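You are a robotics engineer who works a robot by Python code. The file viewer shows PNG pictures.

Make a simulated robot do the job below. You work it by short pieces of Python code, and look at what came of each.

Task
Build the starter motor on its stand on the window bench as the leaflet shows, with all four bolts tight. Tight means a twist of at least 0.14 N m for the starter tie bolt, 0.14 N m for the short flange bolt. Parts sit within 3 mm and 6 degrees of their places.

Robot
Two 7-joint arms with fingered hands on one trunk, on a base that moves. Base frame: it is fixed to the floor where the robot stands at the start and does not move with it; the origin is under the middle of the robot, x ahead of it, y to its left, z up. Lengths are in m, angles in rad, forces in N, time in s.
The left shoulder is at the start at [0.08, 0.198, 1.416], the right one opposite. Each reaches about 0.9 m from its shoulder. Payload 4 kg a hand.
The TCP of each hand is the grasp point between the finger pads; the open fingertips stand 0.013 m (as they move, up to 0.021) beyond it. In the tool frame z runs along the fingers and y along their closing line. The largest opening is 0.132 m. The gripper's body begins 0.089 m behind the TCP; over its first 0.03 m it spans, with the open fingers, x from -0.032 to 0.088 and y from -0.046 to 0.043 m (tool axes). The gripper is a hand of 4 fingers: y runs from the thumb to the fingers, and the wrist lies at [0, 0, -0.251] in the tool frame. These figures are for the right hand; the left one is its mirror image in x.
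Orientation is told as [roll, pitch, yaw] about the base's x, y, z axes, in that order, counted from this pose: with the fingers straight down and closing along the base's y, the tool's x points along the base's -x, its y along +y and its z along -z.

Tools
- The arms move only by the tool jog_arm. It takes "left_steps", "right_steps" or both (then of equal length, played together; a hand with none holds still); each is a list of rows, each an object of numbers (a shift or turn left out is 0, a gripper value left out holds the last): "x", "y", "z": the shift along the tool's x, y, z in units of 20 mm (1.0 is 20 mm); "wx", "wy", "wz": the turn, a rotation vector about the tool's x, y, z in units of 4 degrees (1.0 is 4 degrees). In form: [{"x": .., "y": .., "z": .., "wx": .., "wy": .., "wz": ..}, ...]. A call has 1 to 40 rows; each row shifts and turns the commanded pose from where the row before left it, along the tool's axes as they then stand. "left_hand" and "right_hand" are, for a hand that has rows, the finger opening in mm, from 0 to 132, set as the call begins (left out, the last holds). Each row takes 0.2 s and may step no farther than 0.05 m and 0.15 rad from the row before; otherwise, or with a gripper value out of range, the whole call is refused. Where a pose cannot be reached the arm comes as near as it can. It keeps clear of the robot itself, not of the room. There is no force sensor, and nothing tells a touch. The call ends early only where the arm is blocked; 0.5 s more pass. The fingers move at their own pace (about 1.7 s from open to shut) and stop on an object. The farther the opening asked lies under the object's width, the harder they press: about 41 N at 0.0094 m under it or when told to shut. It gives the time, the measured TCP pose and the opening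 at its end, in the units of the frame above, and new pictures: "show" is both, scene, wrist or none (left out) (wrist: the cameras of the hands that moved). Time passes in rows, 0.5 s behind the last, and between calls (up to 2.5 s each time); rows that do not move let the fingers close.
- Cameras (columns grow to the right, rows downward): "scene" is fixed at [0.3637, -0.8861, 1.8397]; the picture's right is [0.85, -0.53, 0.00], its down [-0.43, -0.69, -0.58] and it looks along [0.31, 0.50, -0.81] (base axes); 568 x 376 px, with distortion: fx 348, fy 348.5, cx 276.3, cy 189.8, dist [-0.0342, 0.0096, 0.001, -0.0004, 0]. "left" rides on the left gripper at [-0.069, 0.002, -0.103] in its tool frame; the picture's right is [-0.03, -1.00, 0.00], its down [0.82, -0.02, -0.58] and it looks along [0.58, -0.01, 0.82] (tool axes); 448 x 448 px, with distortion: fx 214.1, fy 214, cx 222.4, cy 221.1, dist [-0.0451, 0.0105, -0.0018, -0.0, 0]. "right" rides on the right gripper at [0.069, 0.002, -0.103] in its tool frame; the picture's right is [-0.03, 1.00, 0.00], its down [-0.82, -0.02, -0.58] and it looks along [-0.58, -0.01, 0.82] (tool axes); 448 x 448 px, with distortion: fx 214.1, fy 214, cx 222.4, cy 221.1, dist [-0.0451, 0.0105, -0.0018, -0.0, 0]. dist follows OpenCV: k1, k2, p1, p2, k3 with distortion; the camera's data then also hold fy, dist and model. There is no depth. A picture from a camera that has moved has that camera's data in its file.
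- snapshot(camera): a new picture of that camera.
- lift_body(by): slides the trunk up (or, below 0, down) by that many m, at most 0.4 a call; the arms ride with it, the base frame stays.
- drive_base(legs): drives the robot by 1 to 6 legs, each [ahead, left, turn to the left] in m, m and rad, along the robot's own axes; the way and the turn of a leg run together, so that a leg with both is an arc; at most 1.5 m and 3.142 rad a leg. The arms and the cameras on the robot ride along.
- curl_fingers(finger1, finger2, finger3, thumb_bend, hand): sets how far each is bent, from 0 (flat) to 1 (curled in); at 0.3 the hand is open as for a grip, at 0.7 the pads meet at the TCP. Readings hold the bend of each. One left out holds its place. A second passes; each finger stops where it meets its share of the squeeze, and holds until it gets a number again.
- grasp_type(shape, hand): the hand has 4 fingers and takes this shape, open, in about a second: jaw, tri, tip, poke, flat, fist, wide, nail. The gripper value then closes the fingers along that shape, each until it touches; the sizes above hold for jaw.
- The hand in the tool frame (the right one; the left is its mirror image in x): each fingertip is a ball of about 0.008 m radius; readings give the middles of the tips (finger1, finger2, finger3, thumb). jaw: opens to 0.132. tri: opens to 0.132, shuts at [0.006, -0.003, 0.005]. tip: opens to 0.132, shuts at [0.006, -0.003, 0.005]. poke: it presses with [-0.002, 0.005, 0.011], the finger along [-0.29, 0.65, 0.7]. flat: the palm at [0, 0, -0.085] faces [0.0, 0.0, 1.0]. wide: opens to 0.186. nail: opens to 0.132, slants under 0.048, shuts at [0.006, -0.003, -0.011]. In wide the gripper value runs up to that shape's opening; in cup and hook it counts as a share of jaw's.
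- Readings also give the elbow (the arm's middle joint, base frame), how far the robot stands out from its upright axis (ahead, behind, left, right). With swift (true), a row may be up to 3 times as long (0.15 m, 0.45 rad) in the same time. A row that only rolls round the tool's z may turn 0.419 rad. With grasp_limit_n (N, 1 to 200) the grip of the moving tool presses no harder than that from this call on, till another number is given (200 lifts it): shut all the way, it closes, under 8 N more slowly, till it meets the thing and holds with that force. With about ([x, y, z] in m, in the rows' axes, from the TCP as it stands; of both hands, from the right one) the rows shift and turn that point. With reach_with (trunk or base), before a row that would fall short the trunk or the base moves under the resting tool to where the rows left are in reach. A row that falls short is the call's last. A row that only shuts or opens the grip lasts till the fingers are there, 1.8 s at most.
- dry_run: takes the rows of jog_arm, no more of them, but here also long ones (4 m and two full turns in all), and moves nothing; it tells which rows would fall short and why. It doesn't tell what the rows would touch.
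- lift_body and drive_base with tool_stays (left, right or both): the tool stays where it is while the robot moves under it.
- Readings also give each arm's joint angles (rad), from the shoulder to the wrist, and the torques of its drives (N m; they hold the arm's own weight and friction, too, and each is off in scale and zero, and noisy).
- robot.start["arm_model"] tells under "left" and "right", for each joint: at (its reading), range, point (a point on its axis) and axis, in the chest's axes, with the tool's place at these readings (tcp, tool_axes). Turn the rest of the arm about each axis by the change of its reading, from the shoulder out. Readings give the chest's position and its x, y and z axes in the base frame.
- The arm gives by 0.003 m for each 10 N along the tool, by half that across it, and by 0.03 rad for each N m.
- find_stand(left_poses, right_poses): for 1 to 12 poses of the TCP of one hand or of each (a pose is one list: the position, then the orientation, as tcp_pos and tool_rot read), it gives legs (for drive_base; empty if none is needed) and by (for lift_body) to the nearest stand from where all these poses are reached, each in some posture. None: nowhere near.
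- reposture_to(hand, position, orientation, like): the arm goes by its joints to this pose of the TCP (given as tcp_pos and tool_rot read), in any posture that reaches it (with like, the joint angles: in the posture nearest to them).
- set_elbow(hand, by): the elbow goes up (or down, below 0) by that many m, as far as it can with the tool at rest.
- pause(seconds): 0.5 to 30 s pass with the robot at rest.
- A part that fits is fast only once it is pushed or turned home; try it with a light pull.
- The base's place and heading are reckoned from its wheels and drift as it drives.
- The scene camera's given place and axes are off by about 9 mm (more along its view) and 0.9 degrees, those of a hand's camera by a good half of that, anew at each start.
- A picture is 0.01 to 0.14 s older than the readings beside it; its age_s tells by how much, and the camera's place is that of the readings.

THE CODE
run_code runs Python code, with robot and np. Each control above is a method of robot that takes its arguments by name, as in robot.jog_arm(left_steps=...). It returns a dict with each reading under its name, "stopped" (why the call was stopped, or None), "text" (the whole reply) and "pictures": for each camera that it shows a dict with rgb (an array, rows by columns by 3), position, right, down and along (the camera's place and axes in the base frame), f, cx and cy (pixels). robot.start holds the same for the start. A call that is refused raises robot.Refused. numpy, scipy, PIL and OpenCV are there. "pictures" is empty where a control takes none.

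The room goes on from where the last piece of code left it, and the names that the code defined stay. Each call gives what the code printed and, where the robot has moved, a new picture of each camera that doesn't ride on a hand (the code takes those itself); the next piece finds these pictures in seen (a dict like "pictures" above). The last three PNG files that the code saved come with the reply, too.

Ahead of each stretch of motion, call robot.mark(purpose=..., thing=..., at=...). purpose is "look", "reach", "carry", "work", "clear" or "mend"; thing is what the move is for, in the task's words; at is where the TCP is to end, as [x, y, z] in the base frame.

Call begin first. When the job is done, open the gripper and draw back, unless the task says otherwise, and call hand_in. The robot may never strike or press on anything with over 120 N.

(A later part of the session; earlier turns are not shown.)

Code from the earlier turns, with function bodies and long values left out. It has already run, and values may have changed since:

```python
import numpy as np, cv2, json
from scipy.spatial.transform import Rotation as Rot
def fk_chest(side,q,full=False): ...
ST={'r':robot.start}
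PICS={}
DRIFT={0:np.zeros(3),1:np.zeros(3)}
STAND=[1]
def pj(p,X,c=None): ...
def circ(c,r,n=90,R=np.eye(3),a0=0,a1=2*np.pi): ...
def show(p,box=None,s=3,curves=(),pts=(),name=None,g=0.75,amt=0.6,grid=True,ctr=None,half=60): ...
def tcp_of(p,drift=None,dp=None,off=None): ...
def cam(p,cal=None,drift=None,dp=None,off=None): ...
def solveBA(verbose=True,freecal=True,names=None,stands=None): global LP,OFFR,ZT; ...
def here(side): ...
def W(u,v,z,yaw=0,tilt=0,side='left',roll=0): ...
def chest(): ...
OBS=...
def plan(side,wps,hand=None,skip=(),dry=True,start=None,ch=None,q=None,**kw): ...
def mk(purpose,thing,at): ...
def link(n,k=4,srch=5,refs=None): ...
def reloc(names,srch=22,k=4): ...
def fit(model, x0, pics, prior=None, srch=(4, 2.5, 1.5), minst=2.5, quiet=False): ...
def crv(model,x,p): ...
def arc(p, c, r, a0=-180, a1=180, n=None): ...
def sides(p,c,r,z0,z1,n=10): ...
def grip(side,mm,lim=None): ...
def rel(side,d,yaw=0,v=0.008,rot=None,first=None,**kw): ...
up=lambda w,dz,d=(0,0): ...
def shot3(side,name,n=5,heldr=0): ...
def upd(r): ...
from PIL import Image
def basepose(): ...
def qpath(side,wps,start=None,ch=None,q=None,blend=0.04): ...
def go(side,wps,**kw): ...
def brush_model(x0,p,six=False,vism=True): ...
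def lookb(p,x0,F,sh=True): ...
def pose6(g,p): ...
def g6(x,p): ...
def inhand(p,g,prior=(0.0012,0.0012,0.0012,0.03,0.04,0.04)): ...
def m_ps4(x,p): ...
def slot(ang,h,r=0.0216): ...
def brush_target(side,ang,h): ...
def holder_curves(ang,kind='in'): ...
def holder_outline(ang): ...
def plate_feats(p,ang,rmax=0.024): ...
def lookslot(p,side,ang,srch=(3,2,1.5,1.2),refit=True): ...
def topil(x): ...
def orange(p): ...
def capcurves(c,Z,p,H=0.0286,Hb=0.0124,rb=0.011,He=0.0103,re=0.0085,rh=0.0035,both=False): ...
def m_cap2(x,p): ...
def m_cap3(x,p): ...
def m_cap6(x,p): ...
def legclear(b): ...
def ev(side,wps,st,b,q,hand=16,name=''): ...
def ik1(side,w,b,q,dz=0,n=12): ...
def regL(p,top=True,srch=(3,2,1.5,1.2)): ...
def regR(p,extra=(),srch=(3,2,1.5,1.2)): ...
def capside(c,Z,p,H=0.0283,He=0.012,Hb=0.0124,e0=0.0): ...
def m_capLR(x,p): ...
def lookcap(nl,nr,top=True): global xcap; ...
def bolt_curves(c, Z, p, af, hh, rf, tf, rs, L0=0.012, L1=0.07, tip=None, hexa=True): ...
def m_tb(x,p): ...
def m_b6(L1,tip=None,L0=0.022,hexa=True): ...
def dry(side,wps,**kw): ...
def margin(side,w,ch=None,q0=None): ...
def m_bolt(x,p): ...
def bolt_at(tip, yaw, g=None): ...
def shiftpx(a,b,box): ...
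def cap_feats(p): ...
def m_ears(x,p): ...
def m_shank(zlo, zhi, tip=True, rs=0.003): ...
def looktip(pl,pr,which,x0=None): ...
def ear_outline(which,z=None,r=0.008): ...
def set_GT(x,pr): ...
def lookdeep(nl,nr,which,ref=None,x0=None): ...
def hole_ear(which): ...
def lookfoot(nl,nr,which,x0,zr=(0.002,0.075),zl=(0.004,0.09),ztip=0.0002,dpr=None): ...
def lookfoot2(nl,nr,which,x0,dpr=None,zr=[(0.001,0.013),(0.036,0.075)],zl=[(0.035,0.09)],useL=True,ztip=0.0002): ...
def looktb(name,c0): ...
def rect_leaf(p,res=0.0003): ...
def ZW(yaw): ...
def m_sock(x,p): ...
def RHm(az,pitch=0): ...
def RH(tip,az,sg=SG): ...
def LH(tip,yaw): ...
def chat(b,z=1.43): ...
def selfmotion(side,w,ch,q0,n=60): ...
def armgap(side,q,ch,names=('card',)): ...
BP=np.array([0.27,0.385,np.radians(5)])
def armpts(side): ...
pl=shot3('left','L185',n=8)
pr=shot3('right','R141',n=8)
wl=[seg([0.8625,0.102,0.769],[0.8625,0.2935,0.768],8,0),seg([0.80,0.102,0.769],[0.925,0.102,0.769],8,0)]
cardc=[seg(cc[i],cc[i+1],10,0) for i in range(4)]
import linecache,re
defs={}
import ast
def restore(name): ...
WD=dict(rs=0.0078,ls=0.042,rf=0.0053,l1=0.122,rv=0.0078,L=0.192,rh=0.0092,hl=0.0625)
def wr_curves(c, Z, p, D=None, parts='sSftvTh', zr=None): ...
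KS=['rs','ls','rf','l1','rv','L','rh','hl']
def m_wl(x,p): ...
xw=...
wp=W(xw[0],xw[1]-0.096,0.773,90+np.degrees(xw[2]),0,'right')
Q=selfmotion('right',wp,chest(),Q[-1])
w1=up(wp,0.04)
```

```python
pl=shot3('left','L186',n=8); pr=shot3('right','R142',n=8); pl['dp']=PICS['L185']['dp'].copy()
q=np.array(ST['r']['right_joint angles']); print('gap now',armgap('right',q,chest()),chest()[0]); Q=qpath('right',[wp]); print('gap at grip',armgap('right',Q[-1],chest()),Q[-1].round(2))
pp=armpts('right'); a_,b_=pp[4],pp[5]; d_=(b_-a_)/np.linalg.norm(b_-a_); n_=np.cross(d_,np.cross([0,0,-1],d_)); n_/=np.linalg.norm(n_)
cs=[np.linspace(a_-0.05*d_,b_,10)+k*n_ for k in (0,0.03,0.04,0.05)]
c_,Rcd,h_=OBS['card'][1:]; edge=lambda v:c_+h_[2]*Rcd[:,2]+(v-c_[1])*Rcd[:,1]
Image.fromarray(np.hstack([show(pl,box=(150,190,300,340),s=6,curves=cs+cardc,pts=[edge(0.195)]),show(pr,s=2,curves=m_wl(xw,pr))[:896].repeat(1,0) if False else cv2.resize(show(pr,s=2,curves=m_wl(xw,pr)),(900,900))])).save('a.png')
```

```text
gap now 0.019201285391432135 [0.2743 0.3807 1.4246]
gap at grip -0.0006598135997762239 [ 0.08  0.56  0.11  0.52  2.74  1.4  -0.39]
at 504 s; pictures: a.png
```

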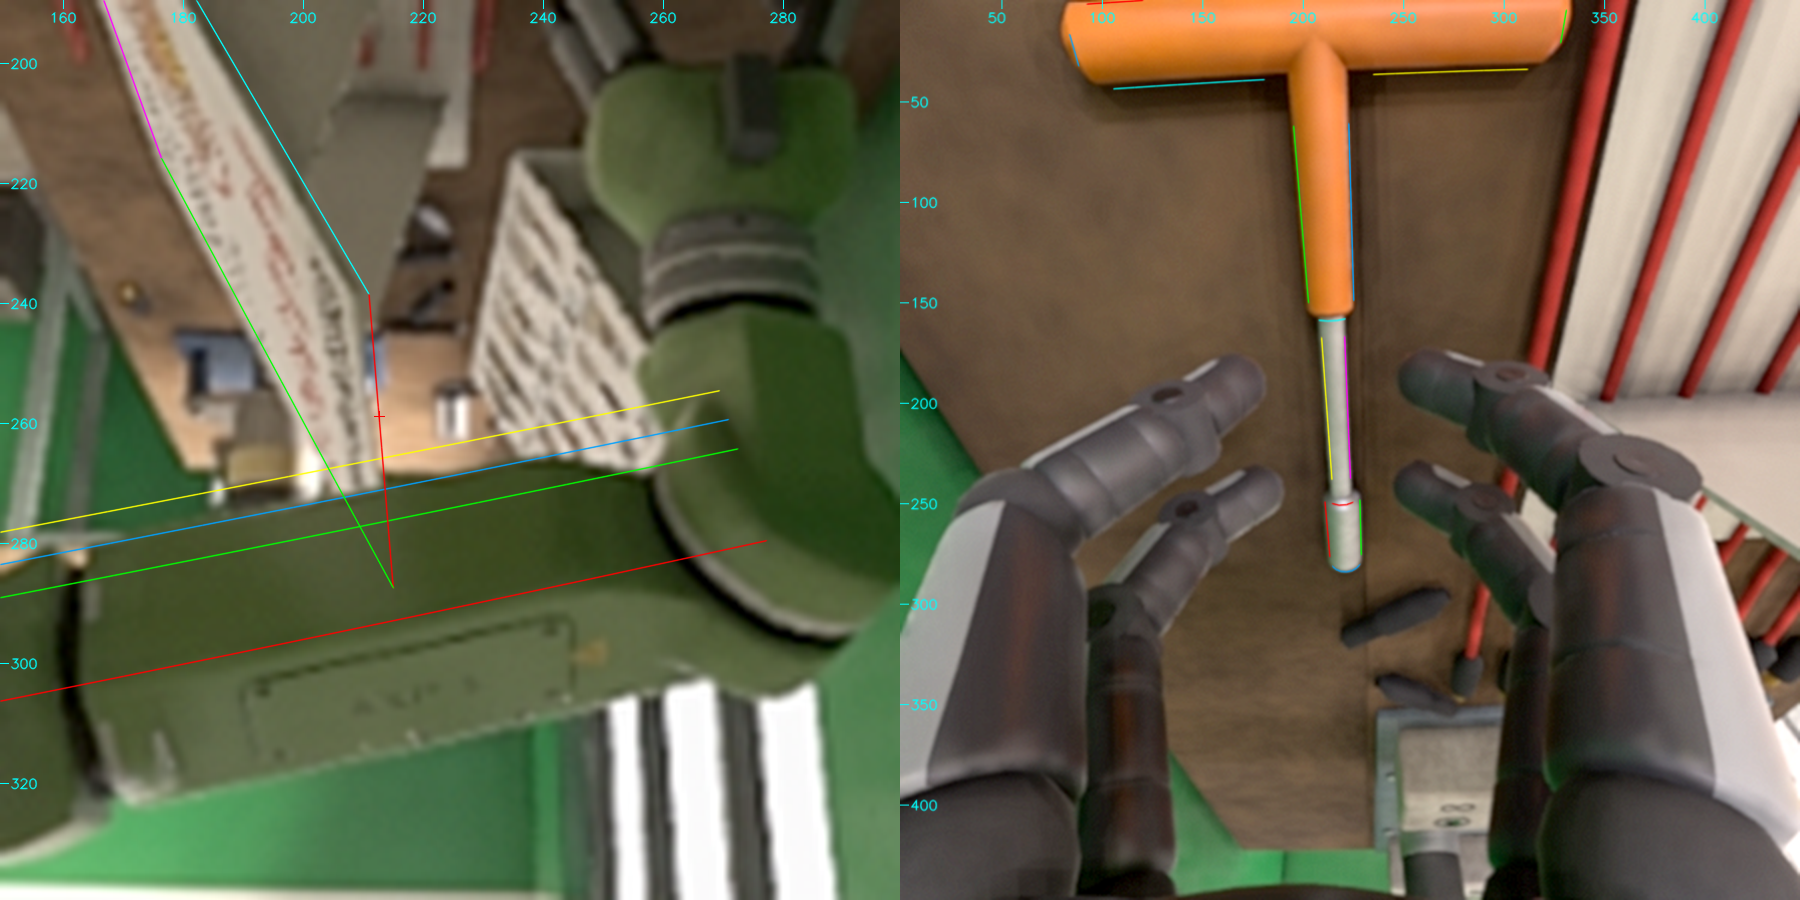

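```python
print(ST['r']['right_elbow'],[l for l in ST['r']['text'].split('\n') if 'trunk' in l], armpts('right').round(3))
C,CR=chest()
for k in selfmotion('right',here('right'),chest(),q)[::2]:
    Qe=qpath('right',[wp],q=k); print(k.round(2),'elbow z',(fk_chest('right',k,True)[2]@CR.T+C)[2:5,2].round(3),'gap',round(armgap('right',k,chest()),3),'-> at grip',round(armgap('right',Qe[-1],chest()),3),Qe[-1].round(2))
def m_wl2(x,p):
    D=dict(zip(KS,x[3:])); pit=(D['rh']-D['rs'])/D['L']; Z=ZW(x[2]); Z=Rot.from_rotvec(-pit*Z[:,0]).as_matrix()@Z
    out=[]
    for k in wr_curves(np.array([x[0],x[1],0.760+D['rs']]),Z,p,D,'sSftkvTh'):
        uv=pj(p,k); out.append((k,((uv[:,1]<444)&(uv[:,1]>4)).astype(float)))
    return out
print(link('R142',4,4,{'R141','L137','L138','L185'})); solveBA(1,False,['R142'],[])
xw=fit(m_wl2,xw,[pr],prior=[0.01,0.01,0.05]+[0.002,0.004,0.002,0.004,0.002,0.004,0.002,0.003],srch=(4,3,2,1.5))
show(pr,box=(70,0,350,300),s=4,curves=crv(m_wl2,xw,pr),name='a.png'); print(tcp_of(pr)[0])
```

```text
[0.5416, 0.2586, 1.1648] ['trunk travel left (down, up): [-0.834, 0.005]'] [[0.372 0.192 1.525]
 [0.372 0.192 1.425]
 [0.438 0.193 1.27 ]
 [0.573 0.195 1.164]
 [0.661 0.196 1.109]
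 [0.864 0.199 1.066]
 [0.864 0.199 0.996]]
[ 0.09  0.4   0.29  0.67  2.65  1.63 -0.47] elbow z [1.27  1.163 1.108] gap 0.017 -> at grip -0.001 [ 0.08  0.56  0.11  0.52  2.74  1.4  -0.39]
[ 0.09  0.44  0.18  0.77  2.64  1.66 -0.49] elbow z [1.273 1.156 1.103] gap 0.015 -> at grip -0.002 [ 0.08  0.58  0.02  0.6   2.73  1.43 -0.4 ]
[ 0.09  0.48  0.06  0.86  2.63  1.68 -0.5 ] elbow z [1.276 1.151 1.099] gap 0.013 -> at grip -0.004 [ 0.08  0.62 -0.07  0.66  2.73  1.44 -0.4 ]
[ 0.09  0.54 -0.07  0.94  2.62  1.7  -0.5 ] elbow z [1.281 1.148 1.097] gap 0.012 -> at grip -0.004 [ 0.08  0.66 -0.16  0.72  2.72  1.45 -0.4 ]
[ 0.09  0.6  -0.2   1.01  2.62  1.7  -0.51] elbow z [1.286 1.146 1.096] gap 0.011 -> at grip -0.004 [ 0.08  0.71 -0.26  0.77  2.72  1.45 -0.41]
[ 0.09  0.67 -0.33  1.07  2.62  1.7  -0.5 ] elbow z [1.293 1.147 1.096] gap 0.012 -> at grip -0.004 [ 0.08  0.76 -0.35  0.8   2.73  1.44 -0.4 ]
[ 0.09  0.38  0.35  0.62  2.66  1.61 -0.47] elbow z [1.269 1.167 1.11 ] gap 0.019 -> at grip 0.0 [ 0.08  0.55  0.15  0.48  2.75  1.39 -0.38]
[ 0.09  0.36  0.45  0.51  2.68  1.56 -0.45] elbow z [1.267 1.177 1.117] gap 0.022 -> at grip 0.003 [ 0.08  0.53  0.22  0.4   2.76  1.36 -0.37]
[ 0.09  0.34  0.54  0.39  2.69  1.51 -0.43] elbow z [1.267 1.188 1.125] gap 0.026 -> at grip 0.006 [ 0.08  0.53  0.28  0.31  2.77  1.32 -0.36]
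[ 0.09  0.34  0.62  0.27  2.72  1.46 -0.41] elbow z [1.267 1.2   1.134] gap 0.031 -> at grip 0.009 [ 0.08  0.54  0.32  0.23  2.78  1.28 -0.35]
[ 0.09  0.36  0.68  0.14  2.74  1.4  -0.38] elbow z [1.267 1.214 1.143] gap 0.036 -> at grip 0.013 [ 0.08  0.55  0.35  0.15  2.8   1.24 -0.33]
[('R141', 65, [0.4, 1.1]), ('L185', 60, [0.8, -0.6]), ('L137', 37, [0.8, 1.3]), ('L138', 15, [1.4, 0.8])]
R142 [ 0.2  0.4  0.3  0.4 -0.1 -1.9]
Traceback (most recent call last):
  File "code587", line 12, in <module>
    xw=fit(m_wl2,xw,[pr],prior=[0.01,0.01,0.05]+[0.002,0.004,0.002,0.004,0.002,0.004,0.002,0.003],srch=(4,3,2,1.5))
  File "code34", line 36, in fit
    so=least_squares(res,x,x_scale=0.001); x=so.x
  File "code34", line 34, in res
    d=((pj(p,un(c)[0],cc)-e)*n).sum(1)/0.4; R.append(w*d/(1+(d/1.5)**2)**0.35*0.6)
        ~~~~~~~~~~~~~~~~~^~
ValueError: operands could not be broadcast together with shapes (11,2) (12,2)
at 504 s; pictures: none, as the robot has not moved
```

```python
def m_wl2(x,p):
    D=dict(zip(KS,x[3:])); pit=(D['rh']-D['rs'])/D['L']; Z=ZW(x[2]); Z=Rot.from_rotvec(-pit*Z[:,0]).as_matrix()@Z
    out=[]
    for k in wr_curves(np.array([x[0],x[1],0.760+D['rs']]),Z,p,D,'sSftkvTh',zr=[(0.052,0.113)]):
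        uv=pj(p,k); out.append((k,((uv[:,1]<444)&(uv[:,1]>4)).astype(float)))
    return out
xw=fit(m_wl2,xw,[pr],prior=[0.01,0.01,0.05]+[0.002,0.004,0.002,0.004,0.002,0.004,0.002,0.003],srch=(4,3,2,1.5))
show(pr,box=(70,0,350,300),s=4,curves=crv(m_wl2,xw,pr),name='a.png'); print(tcp_of(pr)[0])
r=upd(robot.set_elbow(hand='right',by=0.05)); print(r['right_joint angles'],r['right_elbow'],r['t'],here('right')[0],chest()[0])
```

```text
fit [862.6 293.1  -3.    7.8  45.    4.1 121.9   7.4 191.3   7.7  61.5] +- [0.13 0.59 1.05 0.15 0.73 0.11 0.74 0.11 1.56 1.73 0.79] rms px 0.22 n 98
a.png R142 box (70, 0, 350, 300) s 4
[0.8622 0.1957 0.8128]
[0.082, 0.382, 0.599, 0.206, 2.737, 1.401, -0.384] [0.5635, 0.2623, 1.2119] 505.1 [0.8635 0.1948 0.8131] [0.272  0.3812 1.4332]
at 505 s; pictures: scene, a.png
```

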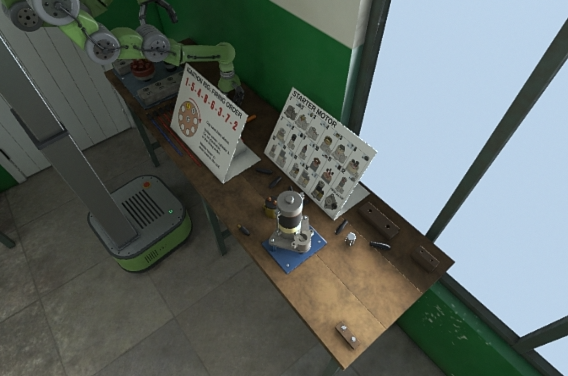

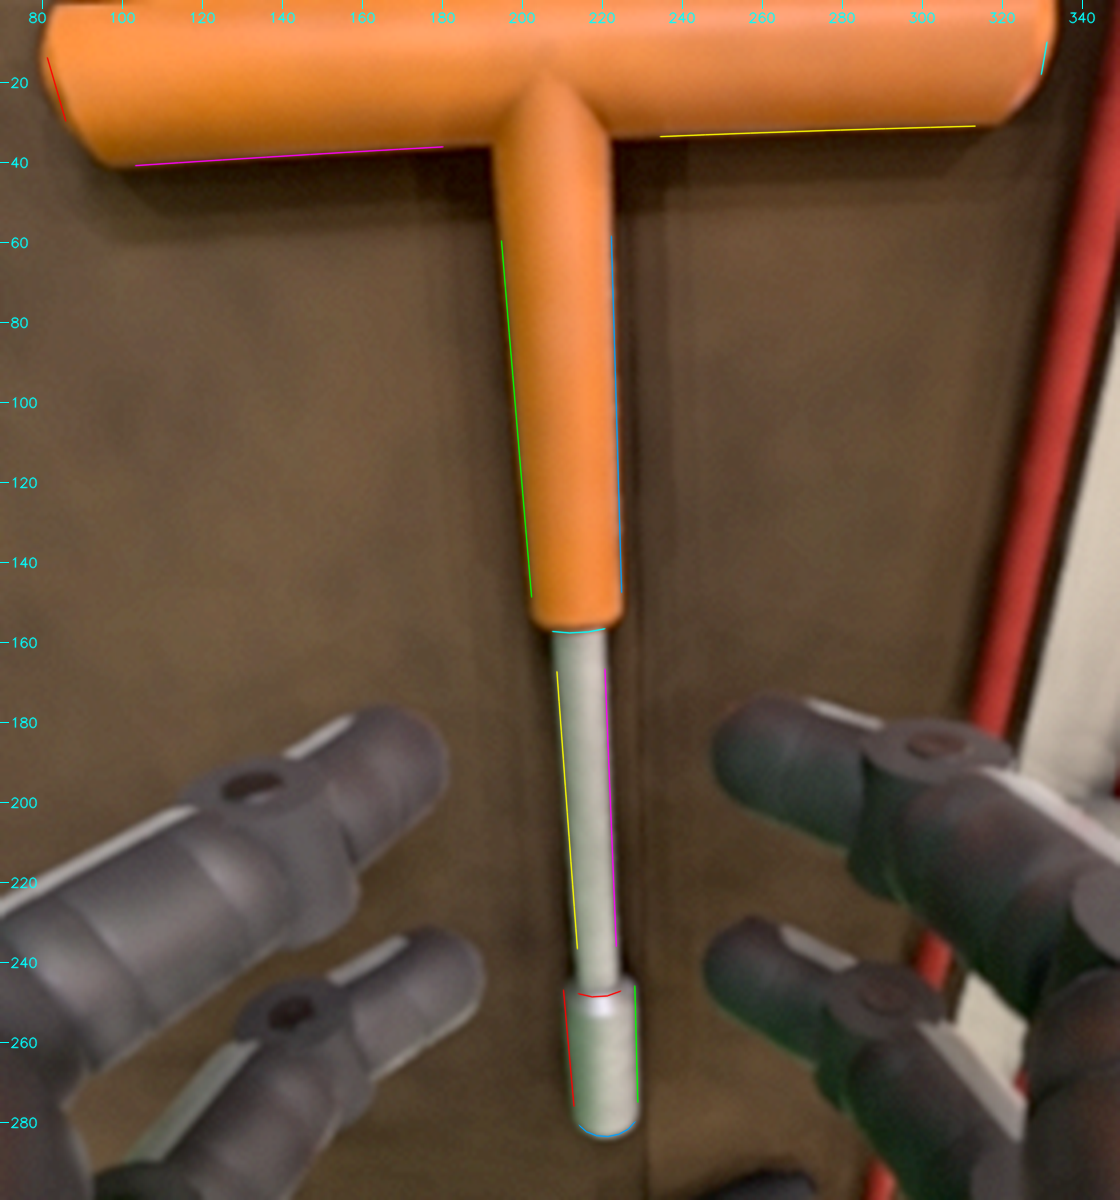

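```python
WD.update(rs=0.0078,ls=0.0435,rf=0.0044,l1=0.1219,rv=0.0076,L=0.191,rh=0.0082,hl=0.0615)
WRH=dict(tip=np.array([xw[0],xw[1],0.7678]),yaw=xw[2])
g=WRH['tip']+0.095*ZW(xw[2])[:,2]; wp=W(g[0],g[1],0.7745,90+np.degrees(xw[2]),0,'right')
Q=qpath('right',[wp]); print('gap',armgap('right',Q[-1],chest()),Q[-1].round(2),dry('right',[wp],v=0.012))
r=go('right',[wp],hand=26,v=0.012,grasp_limit_n=15); print(r['right_joint torques'])
```

```text
gap 0.016542308934642938 [ 0.08  0.64  0.2   0.2   2.81  1.22 -0.32] every row is in reach
right 6 rows; at [0.8601 0.1988 0.7752] err mm [-2.3  0.7  0.7] deg [ 0.09 -0.2   0.03] grip 0.0274 q [0.077, 0.49, 0.38, 0.243, 2.779, 1.306, -0.347] t 507.4
[-0.43, 15.56, 10.74, 5.15, -0.04, 0.05, 0.02]
at 507 s; pictures: scene
```

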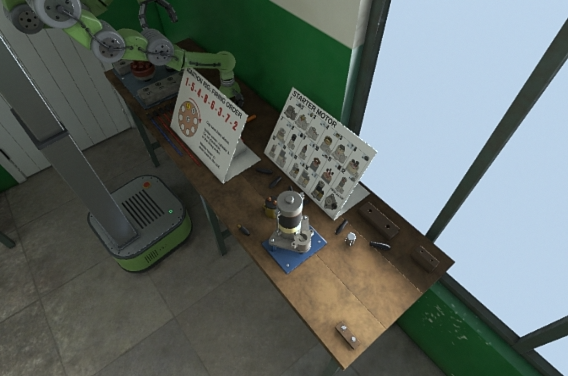

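```python
pl=shot3('left','L187',n=8); pr=shot3('right','R143',n=8); pl['dp']=PICS['L185']['dp'].copy()
print(link('R143',3,4,{'R141','R142','L137','L138'})); solveBA(1,False,['R143'],[])
q=np.array(ST['r']['right_joint angles']); print('gap now',armgap('right',q,chest()),chest()[0])
def m_w3(x,p,parts='sSftkv'):
    Z=ZW(x[2]); out=[]
    for k in wr_curves(np.array([x[0],x[1],x[3]]),Z,p,WD,parts,zr=[(0.052,0.113)]):
        uv=pj(p,k); out.append((k,((uv[:,1]<444)&(uv[:,1]>4)).astype(float)))
    return out
x3=fit(m_w3,[xw[0],xw[1],xw[2],0.7679],[pr],prior=[0.003,0.003,0.02,0.0003],srch=(4,3,2,1.5))
P,R=tcp_of(pr); T=np.array(pr['tips']); print('TCP',P,'tips',(T@R.T+P).round(4)); print('shaft in tool',R.T@(np.array([x3[0],x3[1],x3[3]])+0.095*ZW(x3[2])[:,2]-P),R.T@ZW(x3[2])[:,2])
pp=armpts('right'); a_,b_=pp[4],pp[5]; d_=(b_-a_)/np.linalg.norm(b_-a_); n_=np.cross(d_,np.cross([0,0,-1],d_)); n_/=np.linalg.norm(n_)
cs=[np.linspace(a_-0.05*d_,b_,10)+k*n_ for k in (0,0.04)]
Image.fromarray(np.hstack([show(pl,box=(150,170,300,320),s=6,curves=cs,pts=[edge(0.195)]),show(pr,box=(130,110,310,290),s=5,curves=crv(m_w3,x3,pr))])).save('a.png')
```

```text
[('R142', 37, [0.0, -1.0]), ('R141', 33, [-0.1, -0.9]), ('L137', 22, [-0.0, -0.8])]
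R143 [-0.   0.3 -0.6  0.3 -0.7 -1.6]
gap now 0.007939793809618553 [0.2723 0.3806 1.4233]
fit [862.4 292.1  -1.6 767.9] +- [0.14 0.24 1.21 0.26] rms px 0.41 n 76
TCP [0.8601 0.1991 0.7746] tips [[0.8388 0.1811 0.7695]
 [0.8392 0.2177 0.7699]
 [0.8806 0.2165 0.7691]
 [0.8811 0.1811 0.7697]]
shaft in tool [ 0.002  -0.0022  0.0067] [ 1.     -0.0025 -0.0018]
at 507 s; pictures: a.png
```

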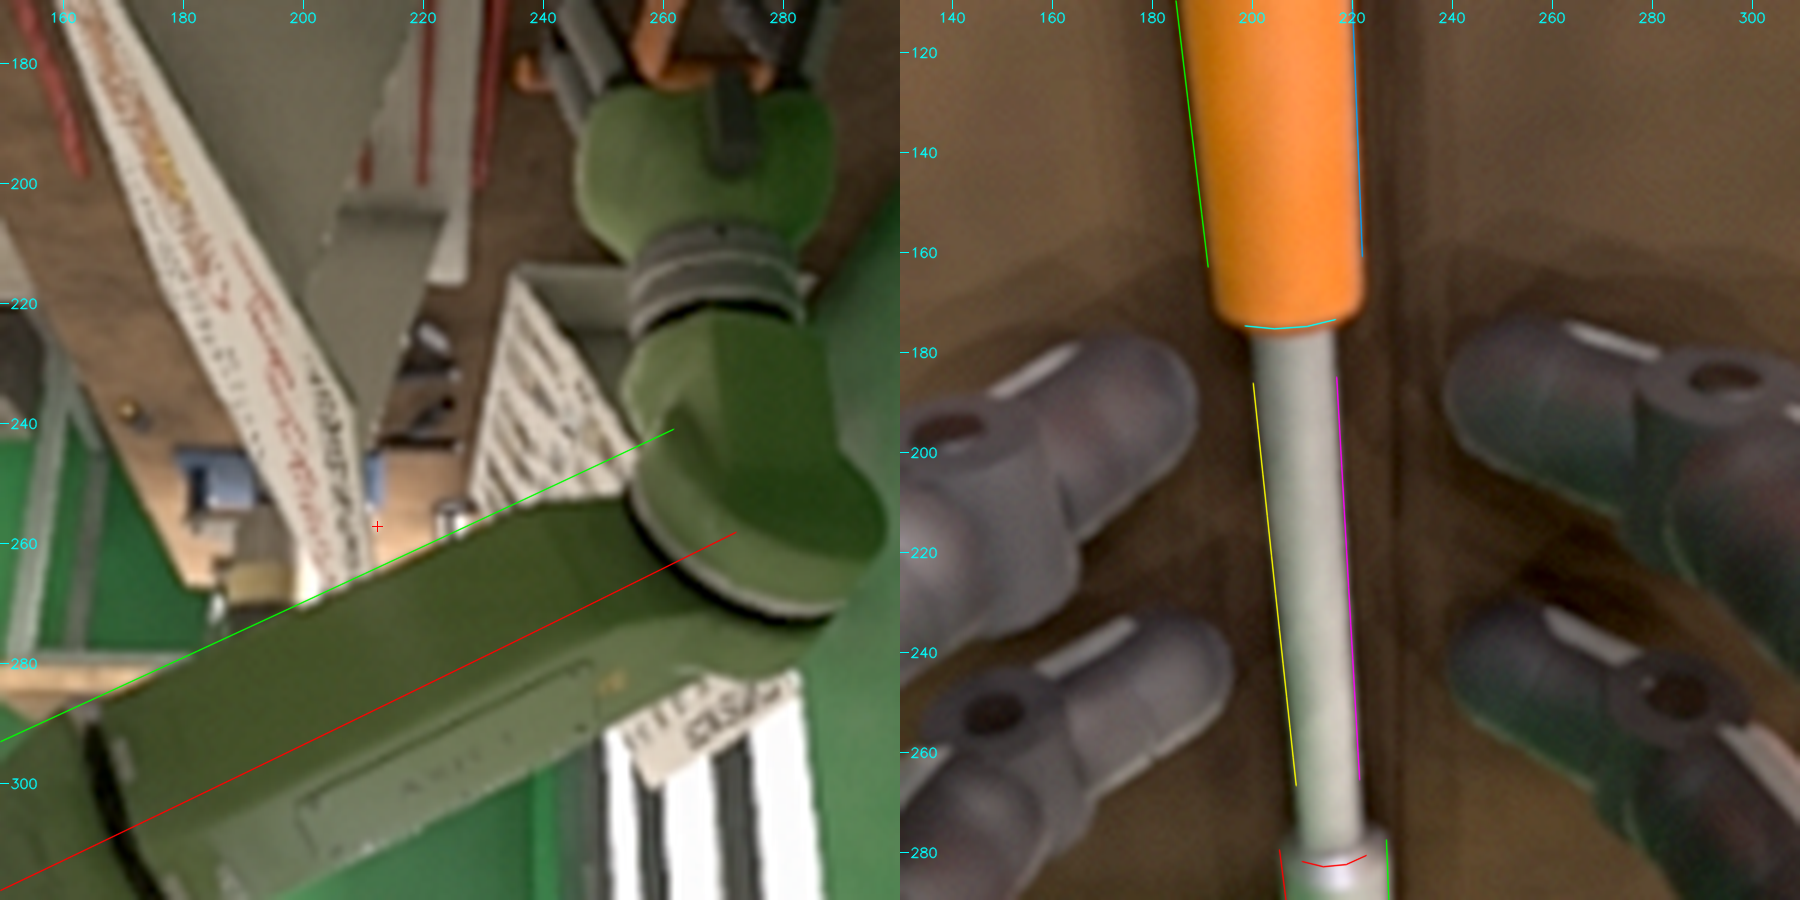

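```python
r=rel('right',[0.0014,-0.0005,-0.002],v=0.003); print(r['right_joint torques'])
r=grip('right',0,15); print(r['right_joint torques'])
```

```text
right 3 rows; at [0.8616 0.199  0.7735] err mm [0.2 0.4 0.9] deg [-0.06  0.1   0.  ] grip 0.0285 q [0.077, 0.518, 0.344, 0.253, 2.773, 1.312, -0.347] t 508.5
[0.12, 14.29, 8.34, 4.0, -0.27, -0.78, 0.01]
right tips [[0.018, 0.0197, 0.0046], [-0.018, 0.0122, 0.0048], [-0.0179, -0.0083, 0.0048], [0.0176, -0.0092, 0.0049]] bend [0.63, 0.68, 0.7, 0.69] grip 0.0085 t 510.0
[-0.84, 13.83, 8.35, 3.7, -0.12, -0.31, 0.08]
at 510 s; pictures: scene
```

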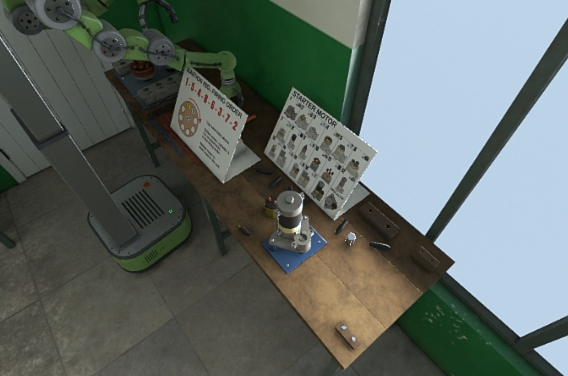

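```python
pr=shot3('right','R144',n=8); pr['dp']=PICS['R143']['dp'].copy()
x4=fit(lambda x,p:m_w3(x,p,'sSv'),x3,[pr],prior=[0.003,0.003,0.02,0.0003],srch=(4,3,2,1.5))
P,R=tcp_of(pr); T=np.array(pr['tips']); print('TCP',P,'tips',T); print('shaft in tool',R.T@(np.array([x4[0],x4[1],x4[3]])+0.095*ZW(x4[2])[:,2]-P),R.T@ZW(x4[2])[:,2])
show(pr,box=(110,0,330,330),s=3,curves=crv(m_w3,x4,pr),name='a.png');
```

```text
fit [861.2 292.6  -2.2 767.8] +- [0.14 0.68 1.13 0.29] rms px 0.35 n 45
TCP [0.8633 0.1995 0.7729] tips [[ 0.018   0.0197  0.0046]
 [-0.018   0.0122  0.0048]
 [-0.0179 -0.0083  0.0048]
 [ 0.0176 -0.0092  0.0049]]
shaft in tool [0.002  0.0024 0.0051] [ 1.     -0.0027 -0.0019]
a.png R144 box (110, 0, 330, 330) s 3
at 510 s; pictures: a.png
```

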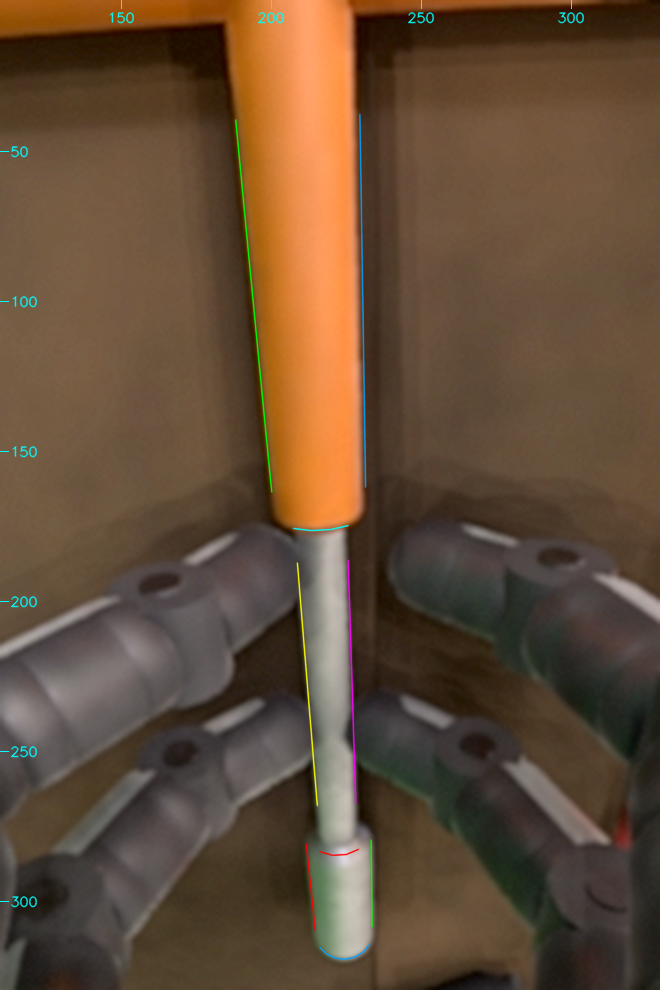

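```python
r=rel('right',[-0.0005,0,0.0005],v=0.003,post=2); print(r['right_joint torques'],r['right_fingertips'])
```

```text
right 1 rows; at [0.8624 0.1989 0.7731] err mm [-0.4 -0.7 -0.3] deg [-0.06  0.    0.22] grip 0.0064 q [0.079, 0.508, 0.354, 0.257, 2.777, 1.312, -0.353] t 510.7
[-0.45, 13.82, 8.71, 4.32, -0.08, -0.16, 0.13] [[0.0186, 0.0124, 0.0019], [-0.0184, 0.0107, 0.0039], [-0.0179, -0.0068, 0.004], [0.0177, -0.0053, 0.0034]]
at 511 s; pictures: scene
```

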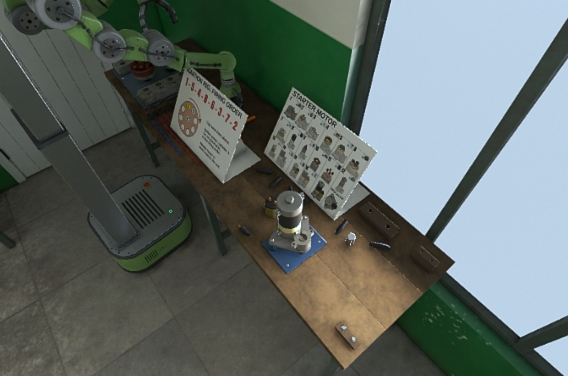

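```python
pr=shot3('right','R145',n=8); pr['dp']=PICS['R143']['dp'].copy()
x4=fit(lambda x,p:m_w3(x,p,'sSv'),x4,[pr],prior=[0.003,0.003,0.02,0.0003],srch=(4,3,2,1.5))
P,R=tcp_of(pr); T=np.array(pr['tips']); print('TCP',P,'tips',T); print('shaft in tool',R.T@(np.array([x4[0],x4[1],x4[3]])+0.095*ZW(x4[2])[:,2]-P),R.T@ZW(x4[2])[:,2])
show(pr,box=(110,0,330,330),s=3,curves=crv(m_w3,x4,pr),name='a.png');
```

```text
fit [863.5 292.7 -21.3 767.8] +- [0.17 0.7  1.94 0.29] rms px 0.32 n 35
TCP [0.8624 0.1992 0.7725] tips [[ 0.0186  0.0124  0.0019]
 [-0.0184  0.0107  0.0039]
 [-0.0179 -0.0068  0.004 ]
 [ 0.0177 -0.0053  0.0034]]
shaft in tool [0.0014 0.001  0.0046] [ 0.9998  0.0186 -0.0013]
a.png R145 box (110, 0, 330, 330) s 3
at 511 s; pictures: a.png
```

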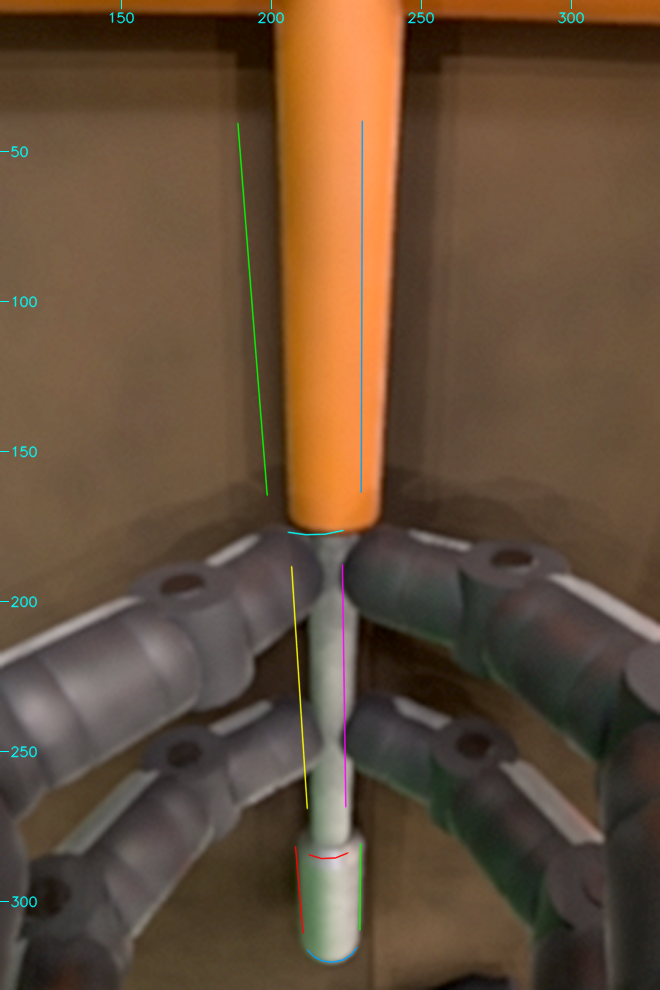

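```python
def tipcirc(p,rr=0.008):
    P,R=tcp_of(p); o=cam(p)[0]; out=[]
    for t in np.array(p['tips']):
        c=P+R@t; z=(o-c)/np.linalg.norm(o-c); x_=np.cross(z,[0.3,0.5,0.8]); x_/=np.linalg.norm(x_); out.append(circ(c,rr,30,np.c_[x_,np.cross(z,x_),z]))
    return out
Image.fromarray(np.hstack([show(PICS[n],box=(180,160,260,280),s=10,curves=tipcirc(PICS[n]),g=0.55) for n in ('R144','R145')])).save('a.png')
print(ST['r']['text'])
```

```text
t: 510.7
left_tcp_pos: [0.6875, 0.5882, 1.0962]
left_tool_rot: [-0.004, 0.489, 1.674]
left_grip_width: 0.11
left_shape: jaw
left_bend: [0.37, 0.37, 0.37, 0.37]
left_fingertips: [[-0.0187, 0.0626, 0.0063], [0.0182, 0.0618, 0.0051], [0.018, -0.062, 0.0062], [-0.0189, -0.0634, 0.0054]]
left_joint angles: [-0.003, -0.197, 1.243, 1.033, 2.433, 2.826, -1.084]
left_joint torques: [-0.32, 12.38, 13.74, 4.52, 0.54, 0.46, 0.08]
left_elbow: [0.397, 0.6509, 1.2049]
right_tcp_pos: [0.8336, 0.2975, 0.7735]
right_tool_rot: [-0.004, -0.002, 1.672]
right_grip_width: 0.0064
right_shape: jaw
right_bend: [0.69, 0.69, 0.71, 0.71]
right_fingertips: [[0.0186, 0.0124, 0.0019], [-0.0184, 0.0107, 0.0039], [-0.0179, -0.0068, 0.004], [0.0177, -0.0053, 0.0034]]
right_joint angles: [0.079, 0.508, 0.354, 0.257, 2.777, 1.312, -0.353]
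right_joint torques: [-0.45, 13.82, 8.71, 4.32, -0.08, -0.16, 0.13]
right_elbow: [0.5698, 0.2648, 1.1924]
right joints allow a turn about the tool's z of: [3.316, -2.618]
trunk travel left (down, up): [-0.833, 0.007]
robot x, y, heading: [0.2242, 0.4153, 0.197]
stands out: [0.628, 0.275, 0.275, 0.331]
chest position: [0.2279, 0.4173, 1.4201]
chest axes: [[0.9809, 0.1944, -0.0022], [-0.1944, 0.9809, -0.0001], [0.0021, 0.0005, 1.0]]
at 511 s; pictures: a.png
```

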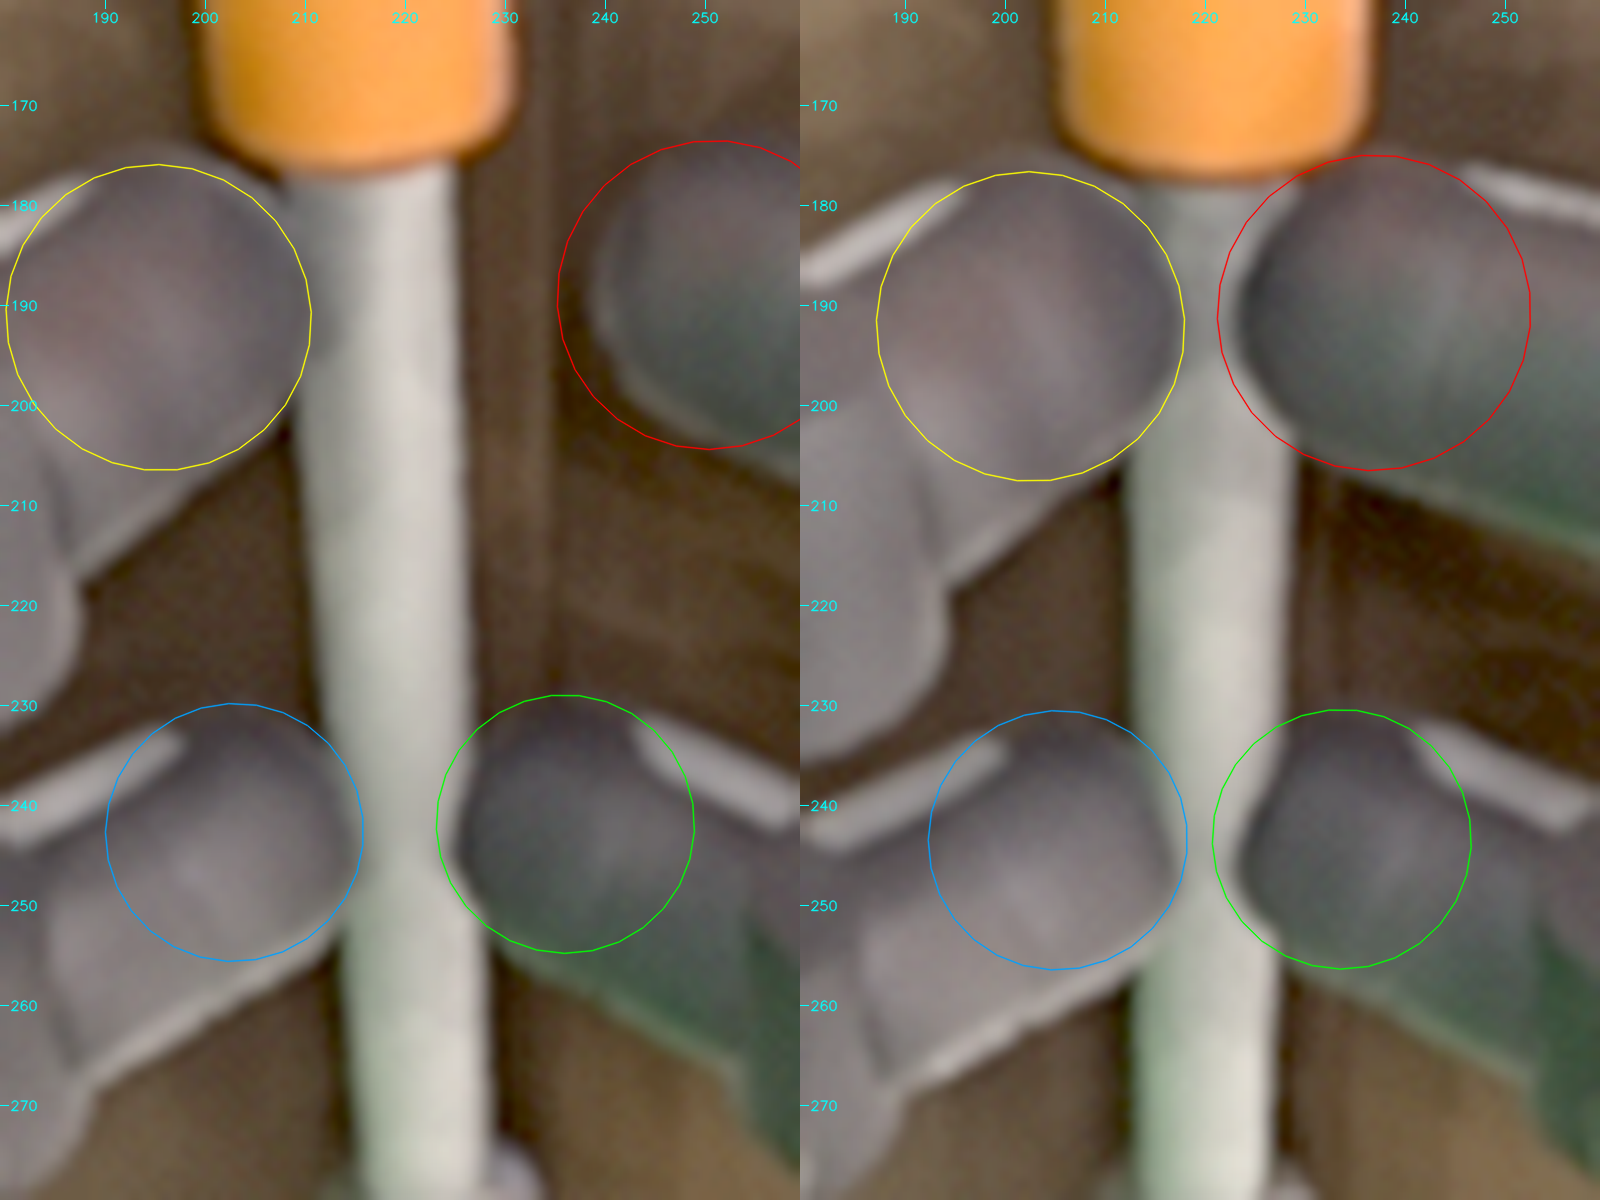

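```python
last=None
for n_,p in PICS.items():
    if 'tips' in p:
        T=np.array(p['tips'])*1000; s_=(n_[0],round(T[0,1]-T[3,1]),round(T[1,1]-T[2,1]))
        if (T[:,2].mean()<4.6) and s_!=last: print(n_,'near %.1f far %.1f'%(T[0,1]-T[3,1],T[1,1]-T[2,1]),'z',T[:,2].round(1),'w',p.get('w',p.get('grip')),tcp_of(p)[0].round(3)); last=s_
print(PICS['R145'].keys())
```

```text
L7 near 51.9 far 40.6 z [3.4 2.1 2.8 4.5] w 0.0413 [0.581 0.36  0.85 ]
L40 near 163.9 far 48.7 z [3.6 5.2 5.8 1.1] w 0.148 [ 0.647 -0.189  0.774]
L43 near 52.5 far 50.8 z [-11.  -11.1 -11.2 -10.6] w 0.0355 [ 0.646 -0.193  0.804]
L45 near 52.8 far 50.8 z [-11.  -11.1 -11.2 -11.4] w 0.0357 [ 0.655 -0.188  0.757]
L46 near 12.6 far 36.5 z [ -9.5 -11.3  -9.5 -10.2] w 0.0052 [ 0.654 -0.188  0.772]
L47 near 11.7 far 32.6 z [-10.9 -10.8 -11.7 -11.2] w 0.0052 [ 0.644 -0.477  0.902]
L51 near 41.7 far 42.4 z [-10.9 -11.2 -11.4 -10.3] w 0.0259 [ 0.642 -0.475  0.886]
L52 near 51.7 far 52.6 z [-11.4 -10.8 -10.7 -11.5] w 0.0362 [0.574 0.34  0.93 ]
R29 near 51.8 far 50.5 z [-10.8 -11.   -9.3 -11.8] w 0.0361 [0.516 0.012 0.934]
L53 near 51.7 far 52.6 z [-11.4 -10.8 -10.7 -11.5] w 0.0362 [0.712 0.329 0.772]
R30 near 51.8 far 50.5 z [-10.8 -11.   -9.3 -11.8] w 0.0361 [0.519 0.176 0.769]
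L54 near 51.7 far 52.6 z [-11.  -10.8 -10.7 -11.5] w 0.0365 [0.71  0.328 0.761]
R31 near 51.8 far 50.5 z [-10.8 -11.   -9.3 -11.8] w 0.0361 [0.519 0.173 0.758]
L55 near 33.9 far 11.7 z [-10.3 -12.  -12.2 -11.9] w 0.0083 [0.709 0.329 0.776]
R32 near 10.9 far 32.2 z [-10.1 -10.8 -11.1 -11.1] w 0.0054 [0.518 0.174 0.775]
L56 near 33.9 far 12.6 z [-10.3 -12.  -11.  -11.9] w 0.0082 [ 0.567 -0.274  0.931]
R33 near 10.9 far 32.2 z [-10.1 -10.8 -11.1 -11.1] w 0.0053 [ 0.532 -0.553  0.93 ]
L57 near 33.9 far 12.6 z [-10.3 -12.  -11.  -11.9] w 0.0082 [ 0.599 -0.351  0.925]
R35 near 10.9 far 32.2 z [-10.1 -10.8 -11.1 -11.1] w 0.0053 [ 0.623 -0.505  0.887]
L58 near 33.9 far 12.6 z [-10.3 -12.  -11.  -11.9] w 0.0082 [ 0.6   -0.351  0.925]
R36 near 10.9 far 32.2 z [-10.1 -10.8 -11.1 -11.1] w 0.0053 [ 0.623 -0.507  0.887]
L59 near 33.9 far 12.6 z [-10.3 -12.  -11.  -11.9] w 0.0082 [ 0.6   -0.351  0.925]
R37 near 10.9 far 32.2 z [-10.1 -10.8 -11.1 -11.1] w 0.0053 [ 0.625 -0.507  0.886]
L60 near 33.9 far 12.6 z [-10.3 -12.  -11.  -11.9] w 0.0082 [ 0.6   -0.351  0.925]
R38 near 10.9 far 32.2 z [-10.1 -10.8 -11.1 -11.1] w 0.0053 [ 0.623 -0.506  0.886]
L61 near 33.9 far 12.6 z [-10.3 -12.  -11.  -11.9] w 0.0082 [ 0.6   -0.351  0.925]
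R39 near 42.1 far 42.1 z [-11.  -11.  -11.4 -10.4] w 0.0248 [ 0.623 -0.506  0.886]
L62 near 33.9 far 12.6 z [-10.3 -12.  -11.  -11.9] w 0.0082 [ 0.6   -0.351  0.925]
R40 near 42.1 far 42.1 z [-11.  -11.  -11.4 -10.4] w 0.0249 [ 0.62  -0.617  0.924]
L64 near 33.9 far 12.6 z [-10.3 -12.  -11.  -11.9] w 0.0079 [ 0.642 -0.477  0.889]
L66 near 42.4 far 42.1 z [-11.7 -10.9 -11.2 -10.5] w 0.0265 [ 0.641 -0.477  0.889]
R41 near 42.1 far 42.1 z [-11.  -11.  -11.4 -10.4] w 0.0249 [ 0.62  -0.617  0.924]
L67 near 54.6 far 53.1 z [-10.2 -10.8 -10.5 -10.6] w 0.0368 [ 0.655 -0.267  0.775]
L68 near 38.8 far 40.8 z [-10.9 -10.6 -11.  -11.1] w 0.0224 [ 0.648 -0.251  0.765]
L69 near 9.8 far 10.2 z [-12.2 -13.2 -12.  -12.5] w 0.0 [ 0.649 -0.25   0.761]
L70 near 7.7 far 9.9 z [ -9.6 -11.1 -11.5 -12.2] w 0.0 [ 0.647 -0.25   0.776]
R42 near 42.1 far 42.1 z [-11.  -11.  -11.4 -10.4] w 0.0249 [ 0.62  -0.617  0.925]
L71 near 7.0 far 7.4 z [ -9.6 -10.8 -10.  -11.4] w 0.0 [ 0.642 -0.475  0.9  ]
R43 near 42.1 far 42.1 z [-11.  -11.  -11.4 -10.4] w 0.0249 [ 0.62  -0.616  0.925]
L72 near 7.0 far 7.4 z [ -9.6 -10.8 -10.  -11.4] w 0.0 [ 0.64  -0.475  0.892]
R44 near 42.1 far 42.1 z [-11.  -11.  -11.4 -10.4] w 0.0249 [ 0.62  -0.617  0.924]
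L73 near 37.2 far 36.9 z [-10.5 -11.1 -11.4 -11.3] w 0.0212 [ 0.64  -0.474  0.909]
R45 near 42.1 far 42.1 z [-11.  -11.  -11.4 -10.4] w 0.0249 [ 0.62  -0.617  0.924]
L74 near 155.0 far 146.3 z [4.8 5.3 6.2 0.9] w 0.1313 [ 0.624 -0.069  0.943]
R46 near 42.1 far 42.1 z [-11.  -11.  -11.4 -10.4] w 0.0249 [ 0.584 -0.237  0.927]
R50 near 7.1 far 12.8 z [4.  3.8 4.  3. ] w 0.0 [ 0.637 -0.062  0.866]
R67 near 74.5 far 35.8 z [6.1 2.9 2.6 5.6] w 0.0593 [ 0.626 -0.475  1.079]
R68 near 74.5 far 11.9 z [ 6.1 -1.3 -1.1  5.6] w 0.0593 [ 0.619 -0.474  1.02 ]
R71 near 8.9 far 8.1 z [3.8 1.9 2.8 4.1] w 0.0 [ 0.665 -0.48   1.007]
R72 near 7.9 far 8.2 z [3.8 1.9 2.1 2.4] w 0.0002 [ 0.652 -0.477  1.018]
L107 near 42.4 far 41.8 z [-12.2 -11.4 -10.8 -10.9] w 0.0293 [ 0.906 -0.026  0.777]
L109 near 27.2 far 27.6 z [-10.4 -11.  -10.5 -10.4] w 0.0135 [ 0.905 -0.023  0.763]
L110 near 25.6 far 25.8 z [-11.8 -12.9 -11.2 -11.9] w 0.0117 [ 0.906 -0.024  0.779]
L114 near 25.9 far 25.4 z [-11.8 -12.9 -11.4 -11.9] w 0.012 [ 0.643 -0.475  0.959]
L115 near 49.3 far 49.9 z [-12.1 -11.8 -11.2 -11.1] w 0.0364 [ 0.643 -0.477  0.959]
L116 near 45.8 far 45.3 z [ -9.5 -11.5 -10.8 -10.8] w 0.0294 [ 0.641 -0.475  1.013]
R82 near 34.9 far 21.9 z [5.2 2.9 2.2 5. ] w 0.0214 [ 0.706 -0.642  0.781]
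L122 near 37.9 far 21.8 z [4.5 2.6 3.5 6. ] w 0.023 [0.518 0.078 0.777]
R83 near 34.9 far 21.9 z [5.2 2.9 2.2 5. ] w 0.0214 [ 0.707 -0.641  0.807]
L124 near 37.9 far 22.1 z [4.5 2.6 3.8 6. ] w 0.0231 [ 0.607 -0.288  0.999]
R85 near 34.9 far 21.9 z [5.2 2.9 2.2 5. ] w 0.0214 [ 0.669 -0.501  0.995]
R87 near 39.6 far 35.0 z [3.8 3.8 3.6 4.7] w 0.023 [ 0.67  -0.501  0.987]
L125 near 37.9 far 22.1 z [4.5 2.6 3.8 6. ] w 0.0231 [ 0.617 -0.446  0.994]
L128 near 38.0 far 24.1 z [4.9 3.  2.6 5.6] w 0.0203 [ 0.614 -0.447  0.981]
L131 near 31.3 far 21.7 z [4.7 2.9 4.2 5.2] w 0.0162 [ 0.59  -0.171  0.777]
L140 near 38.4 far 21.9 z [4.9 1.7 3.1 5.1] w 0.0237 [0.944 0.309 0.779]
L142 near 38.4 far 20.8 z [4.9 2.5 3.1 5.1] w 0.0238 [ 0.597 -0.402  1.08 ]
L146 near 40.0 far 23.3 z [4.6 3.  2.4 5.1] w 0.0226 [ 0.671 -0.449  0.984]
R101 near 75.6 far 76.1 z [4.8 4.5 3.7 4.4] w 0.0601 [ 0.641 -0.475  0.984]
R104 near 40.4 far 19.5 z [5.4 3.  2.9 5.1] w 0.0245 [ 0.929 -0.866  0.878]
R105 near 40.4 far 18.8 z [5.4 3.  2.9 5.1] w 0.0247 [ 0.626 -0.582  1.093]
R114 near 41.3 far 22.9 z [5.4 2.2 3.5 5.1] w 0.0223 [ 0.575 -0.477  0.989]
R115 near 39.2 far 22.9 z [4.2 2.2 3.5 4.3] w 0.0215 [ 0.575 -0.477  0.989]
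R119 near 51.2 far 31.0 z [5.1 3.2 3.5 4.8] w 0.0371 [ 0.571 -0.476  0.885]
R120 near 51.2 far 17.0 z [5.1 2.9 2.8 4.8] w 0.037 [ 0.575 -0.475  0.886]
R126 near 36.5 far 18.4 z [4.3 3.8 4.1 5.5] w 0.0212 [ 0.706 -0.473  1.099]
R132 near 36.5 far 29.5 z [4.3 4.  4.  5.5] w 0.0212 [ 0.706 -0.475  0.987]
R145 near 17.7 far 17.5 z [1.9 3.9 4.  3.4] w 0.0064 [0.862 0.199 0.772]
dict_keys(['position', 'right', 'down', 'along', 'f', 'cx', 'cy', 'fy', 'dist', 'model', 'age_s', 'rgb', 'P', 'R', 'side', 'base', 'q', 'tips', 'stand', 'dp', 'shape', 'grip', 't', 'name', 'Pf', 'Rf', 'mask', ('_g', 0.6)])
at 511 s; pictures: none, as the robot has not moved
```

```python
mk('carry','socket wrench',[0.594,-0.479,1.09])
r=rel('right',[0,0,0.008],v=0.004); print(r['right_joint torques'],r['right_fingertips'])
```

```text
right 5 rows; at [0.8622 0.1985 0.7794] err mm [-0.3 -0.7 -1.1] deg [-0.08 -0.02  0.02] grip 0.0054 q [0.077, 0.463, 0.415, 0.269, 2.761, 1.347, -0.36] t 512.3
[0.03, 14.18, 9.12, 4.45, -0.04, -0.02, -0.04] [[0.018, 0.0093, 0.0012], [-0.018, 0.0059, 0.0034], [-0.0177, -0.0053, 0.0033], [0.0185, -0.0007, 0.0003]]
at 512 s; pictures: scene
```

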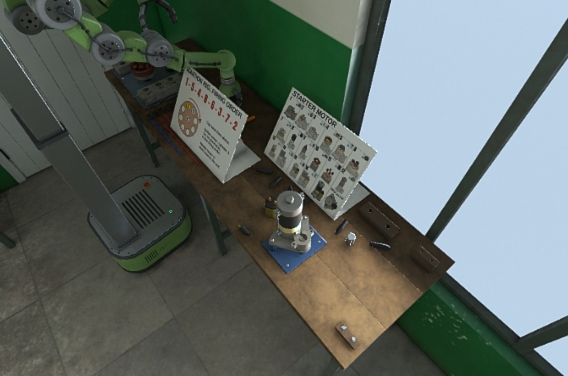

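```python
pr=shot3('right','R146',n=8); pr['dp']=PICS['R143']['dp'].copy()
Image.fromarray(np.hstack([show(PICS[n],box=(140,0,300,330),s=4,g=0.6) for n in ('R145','R146')])).save('a.png'); print(tcp_of(pr)[0])
```

```text
[0.8622 0.1987 0.7788]
at 512 s; pictures: a.png
```

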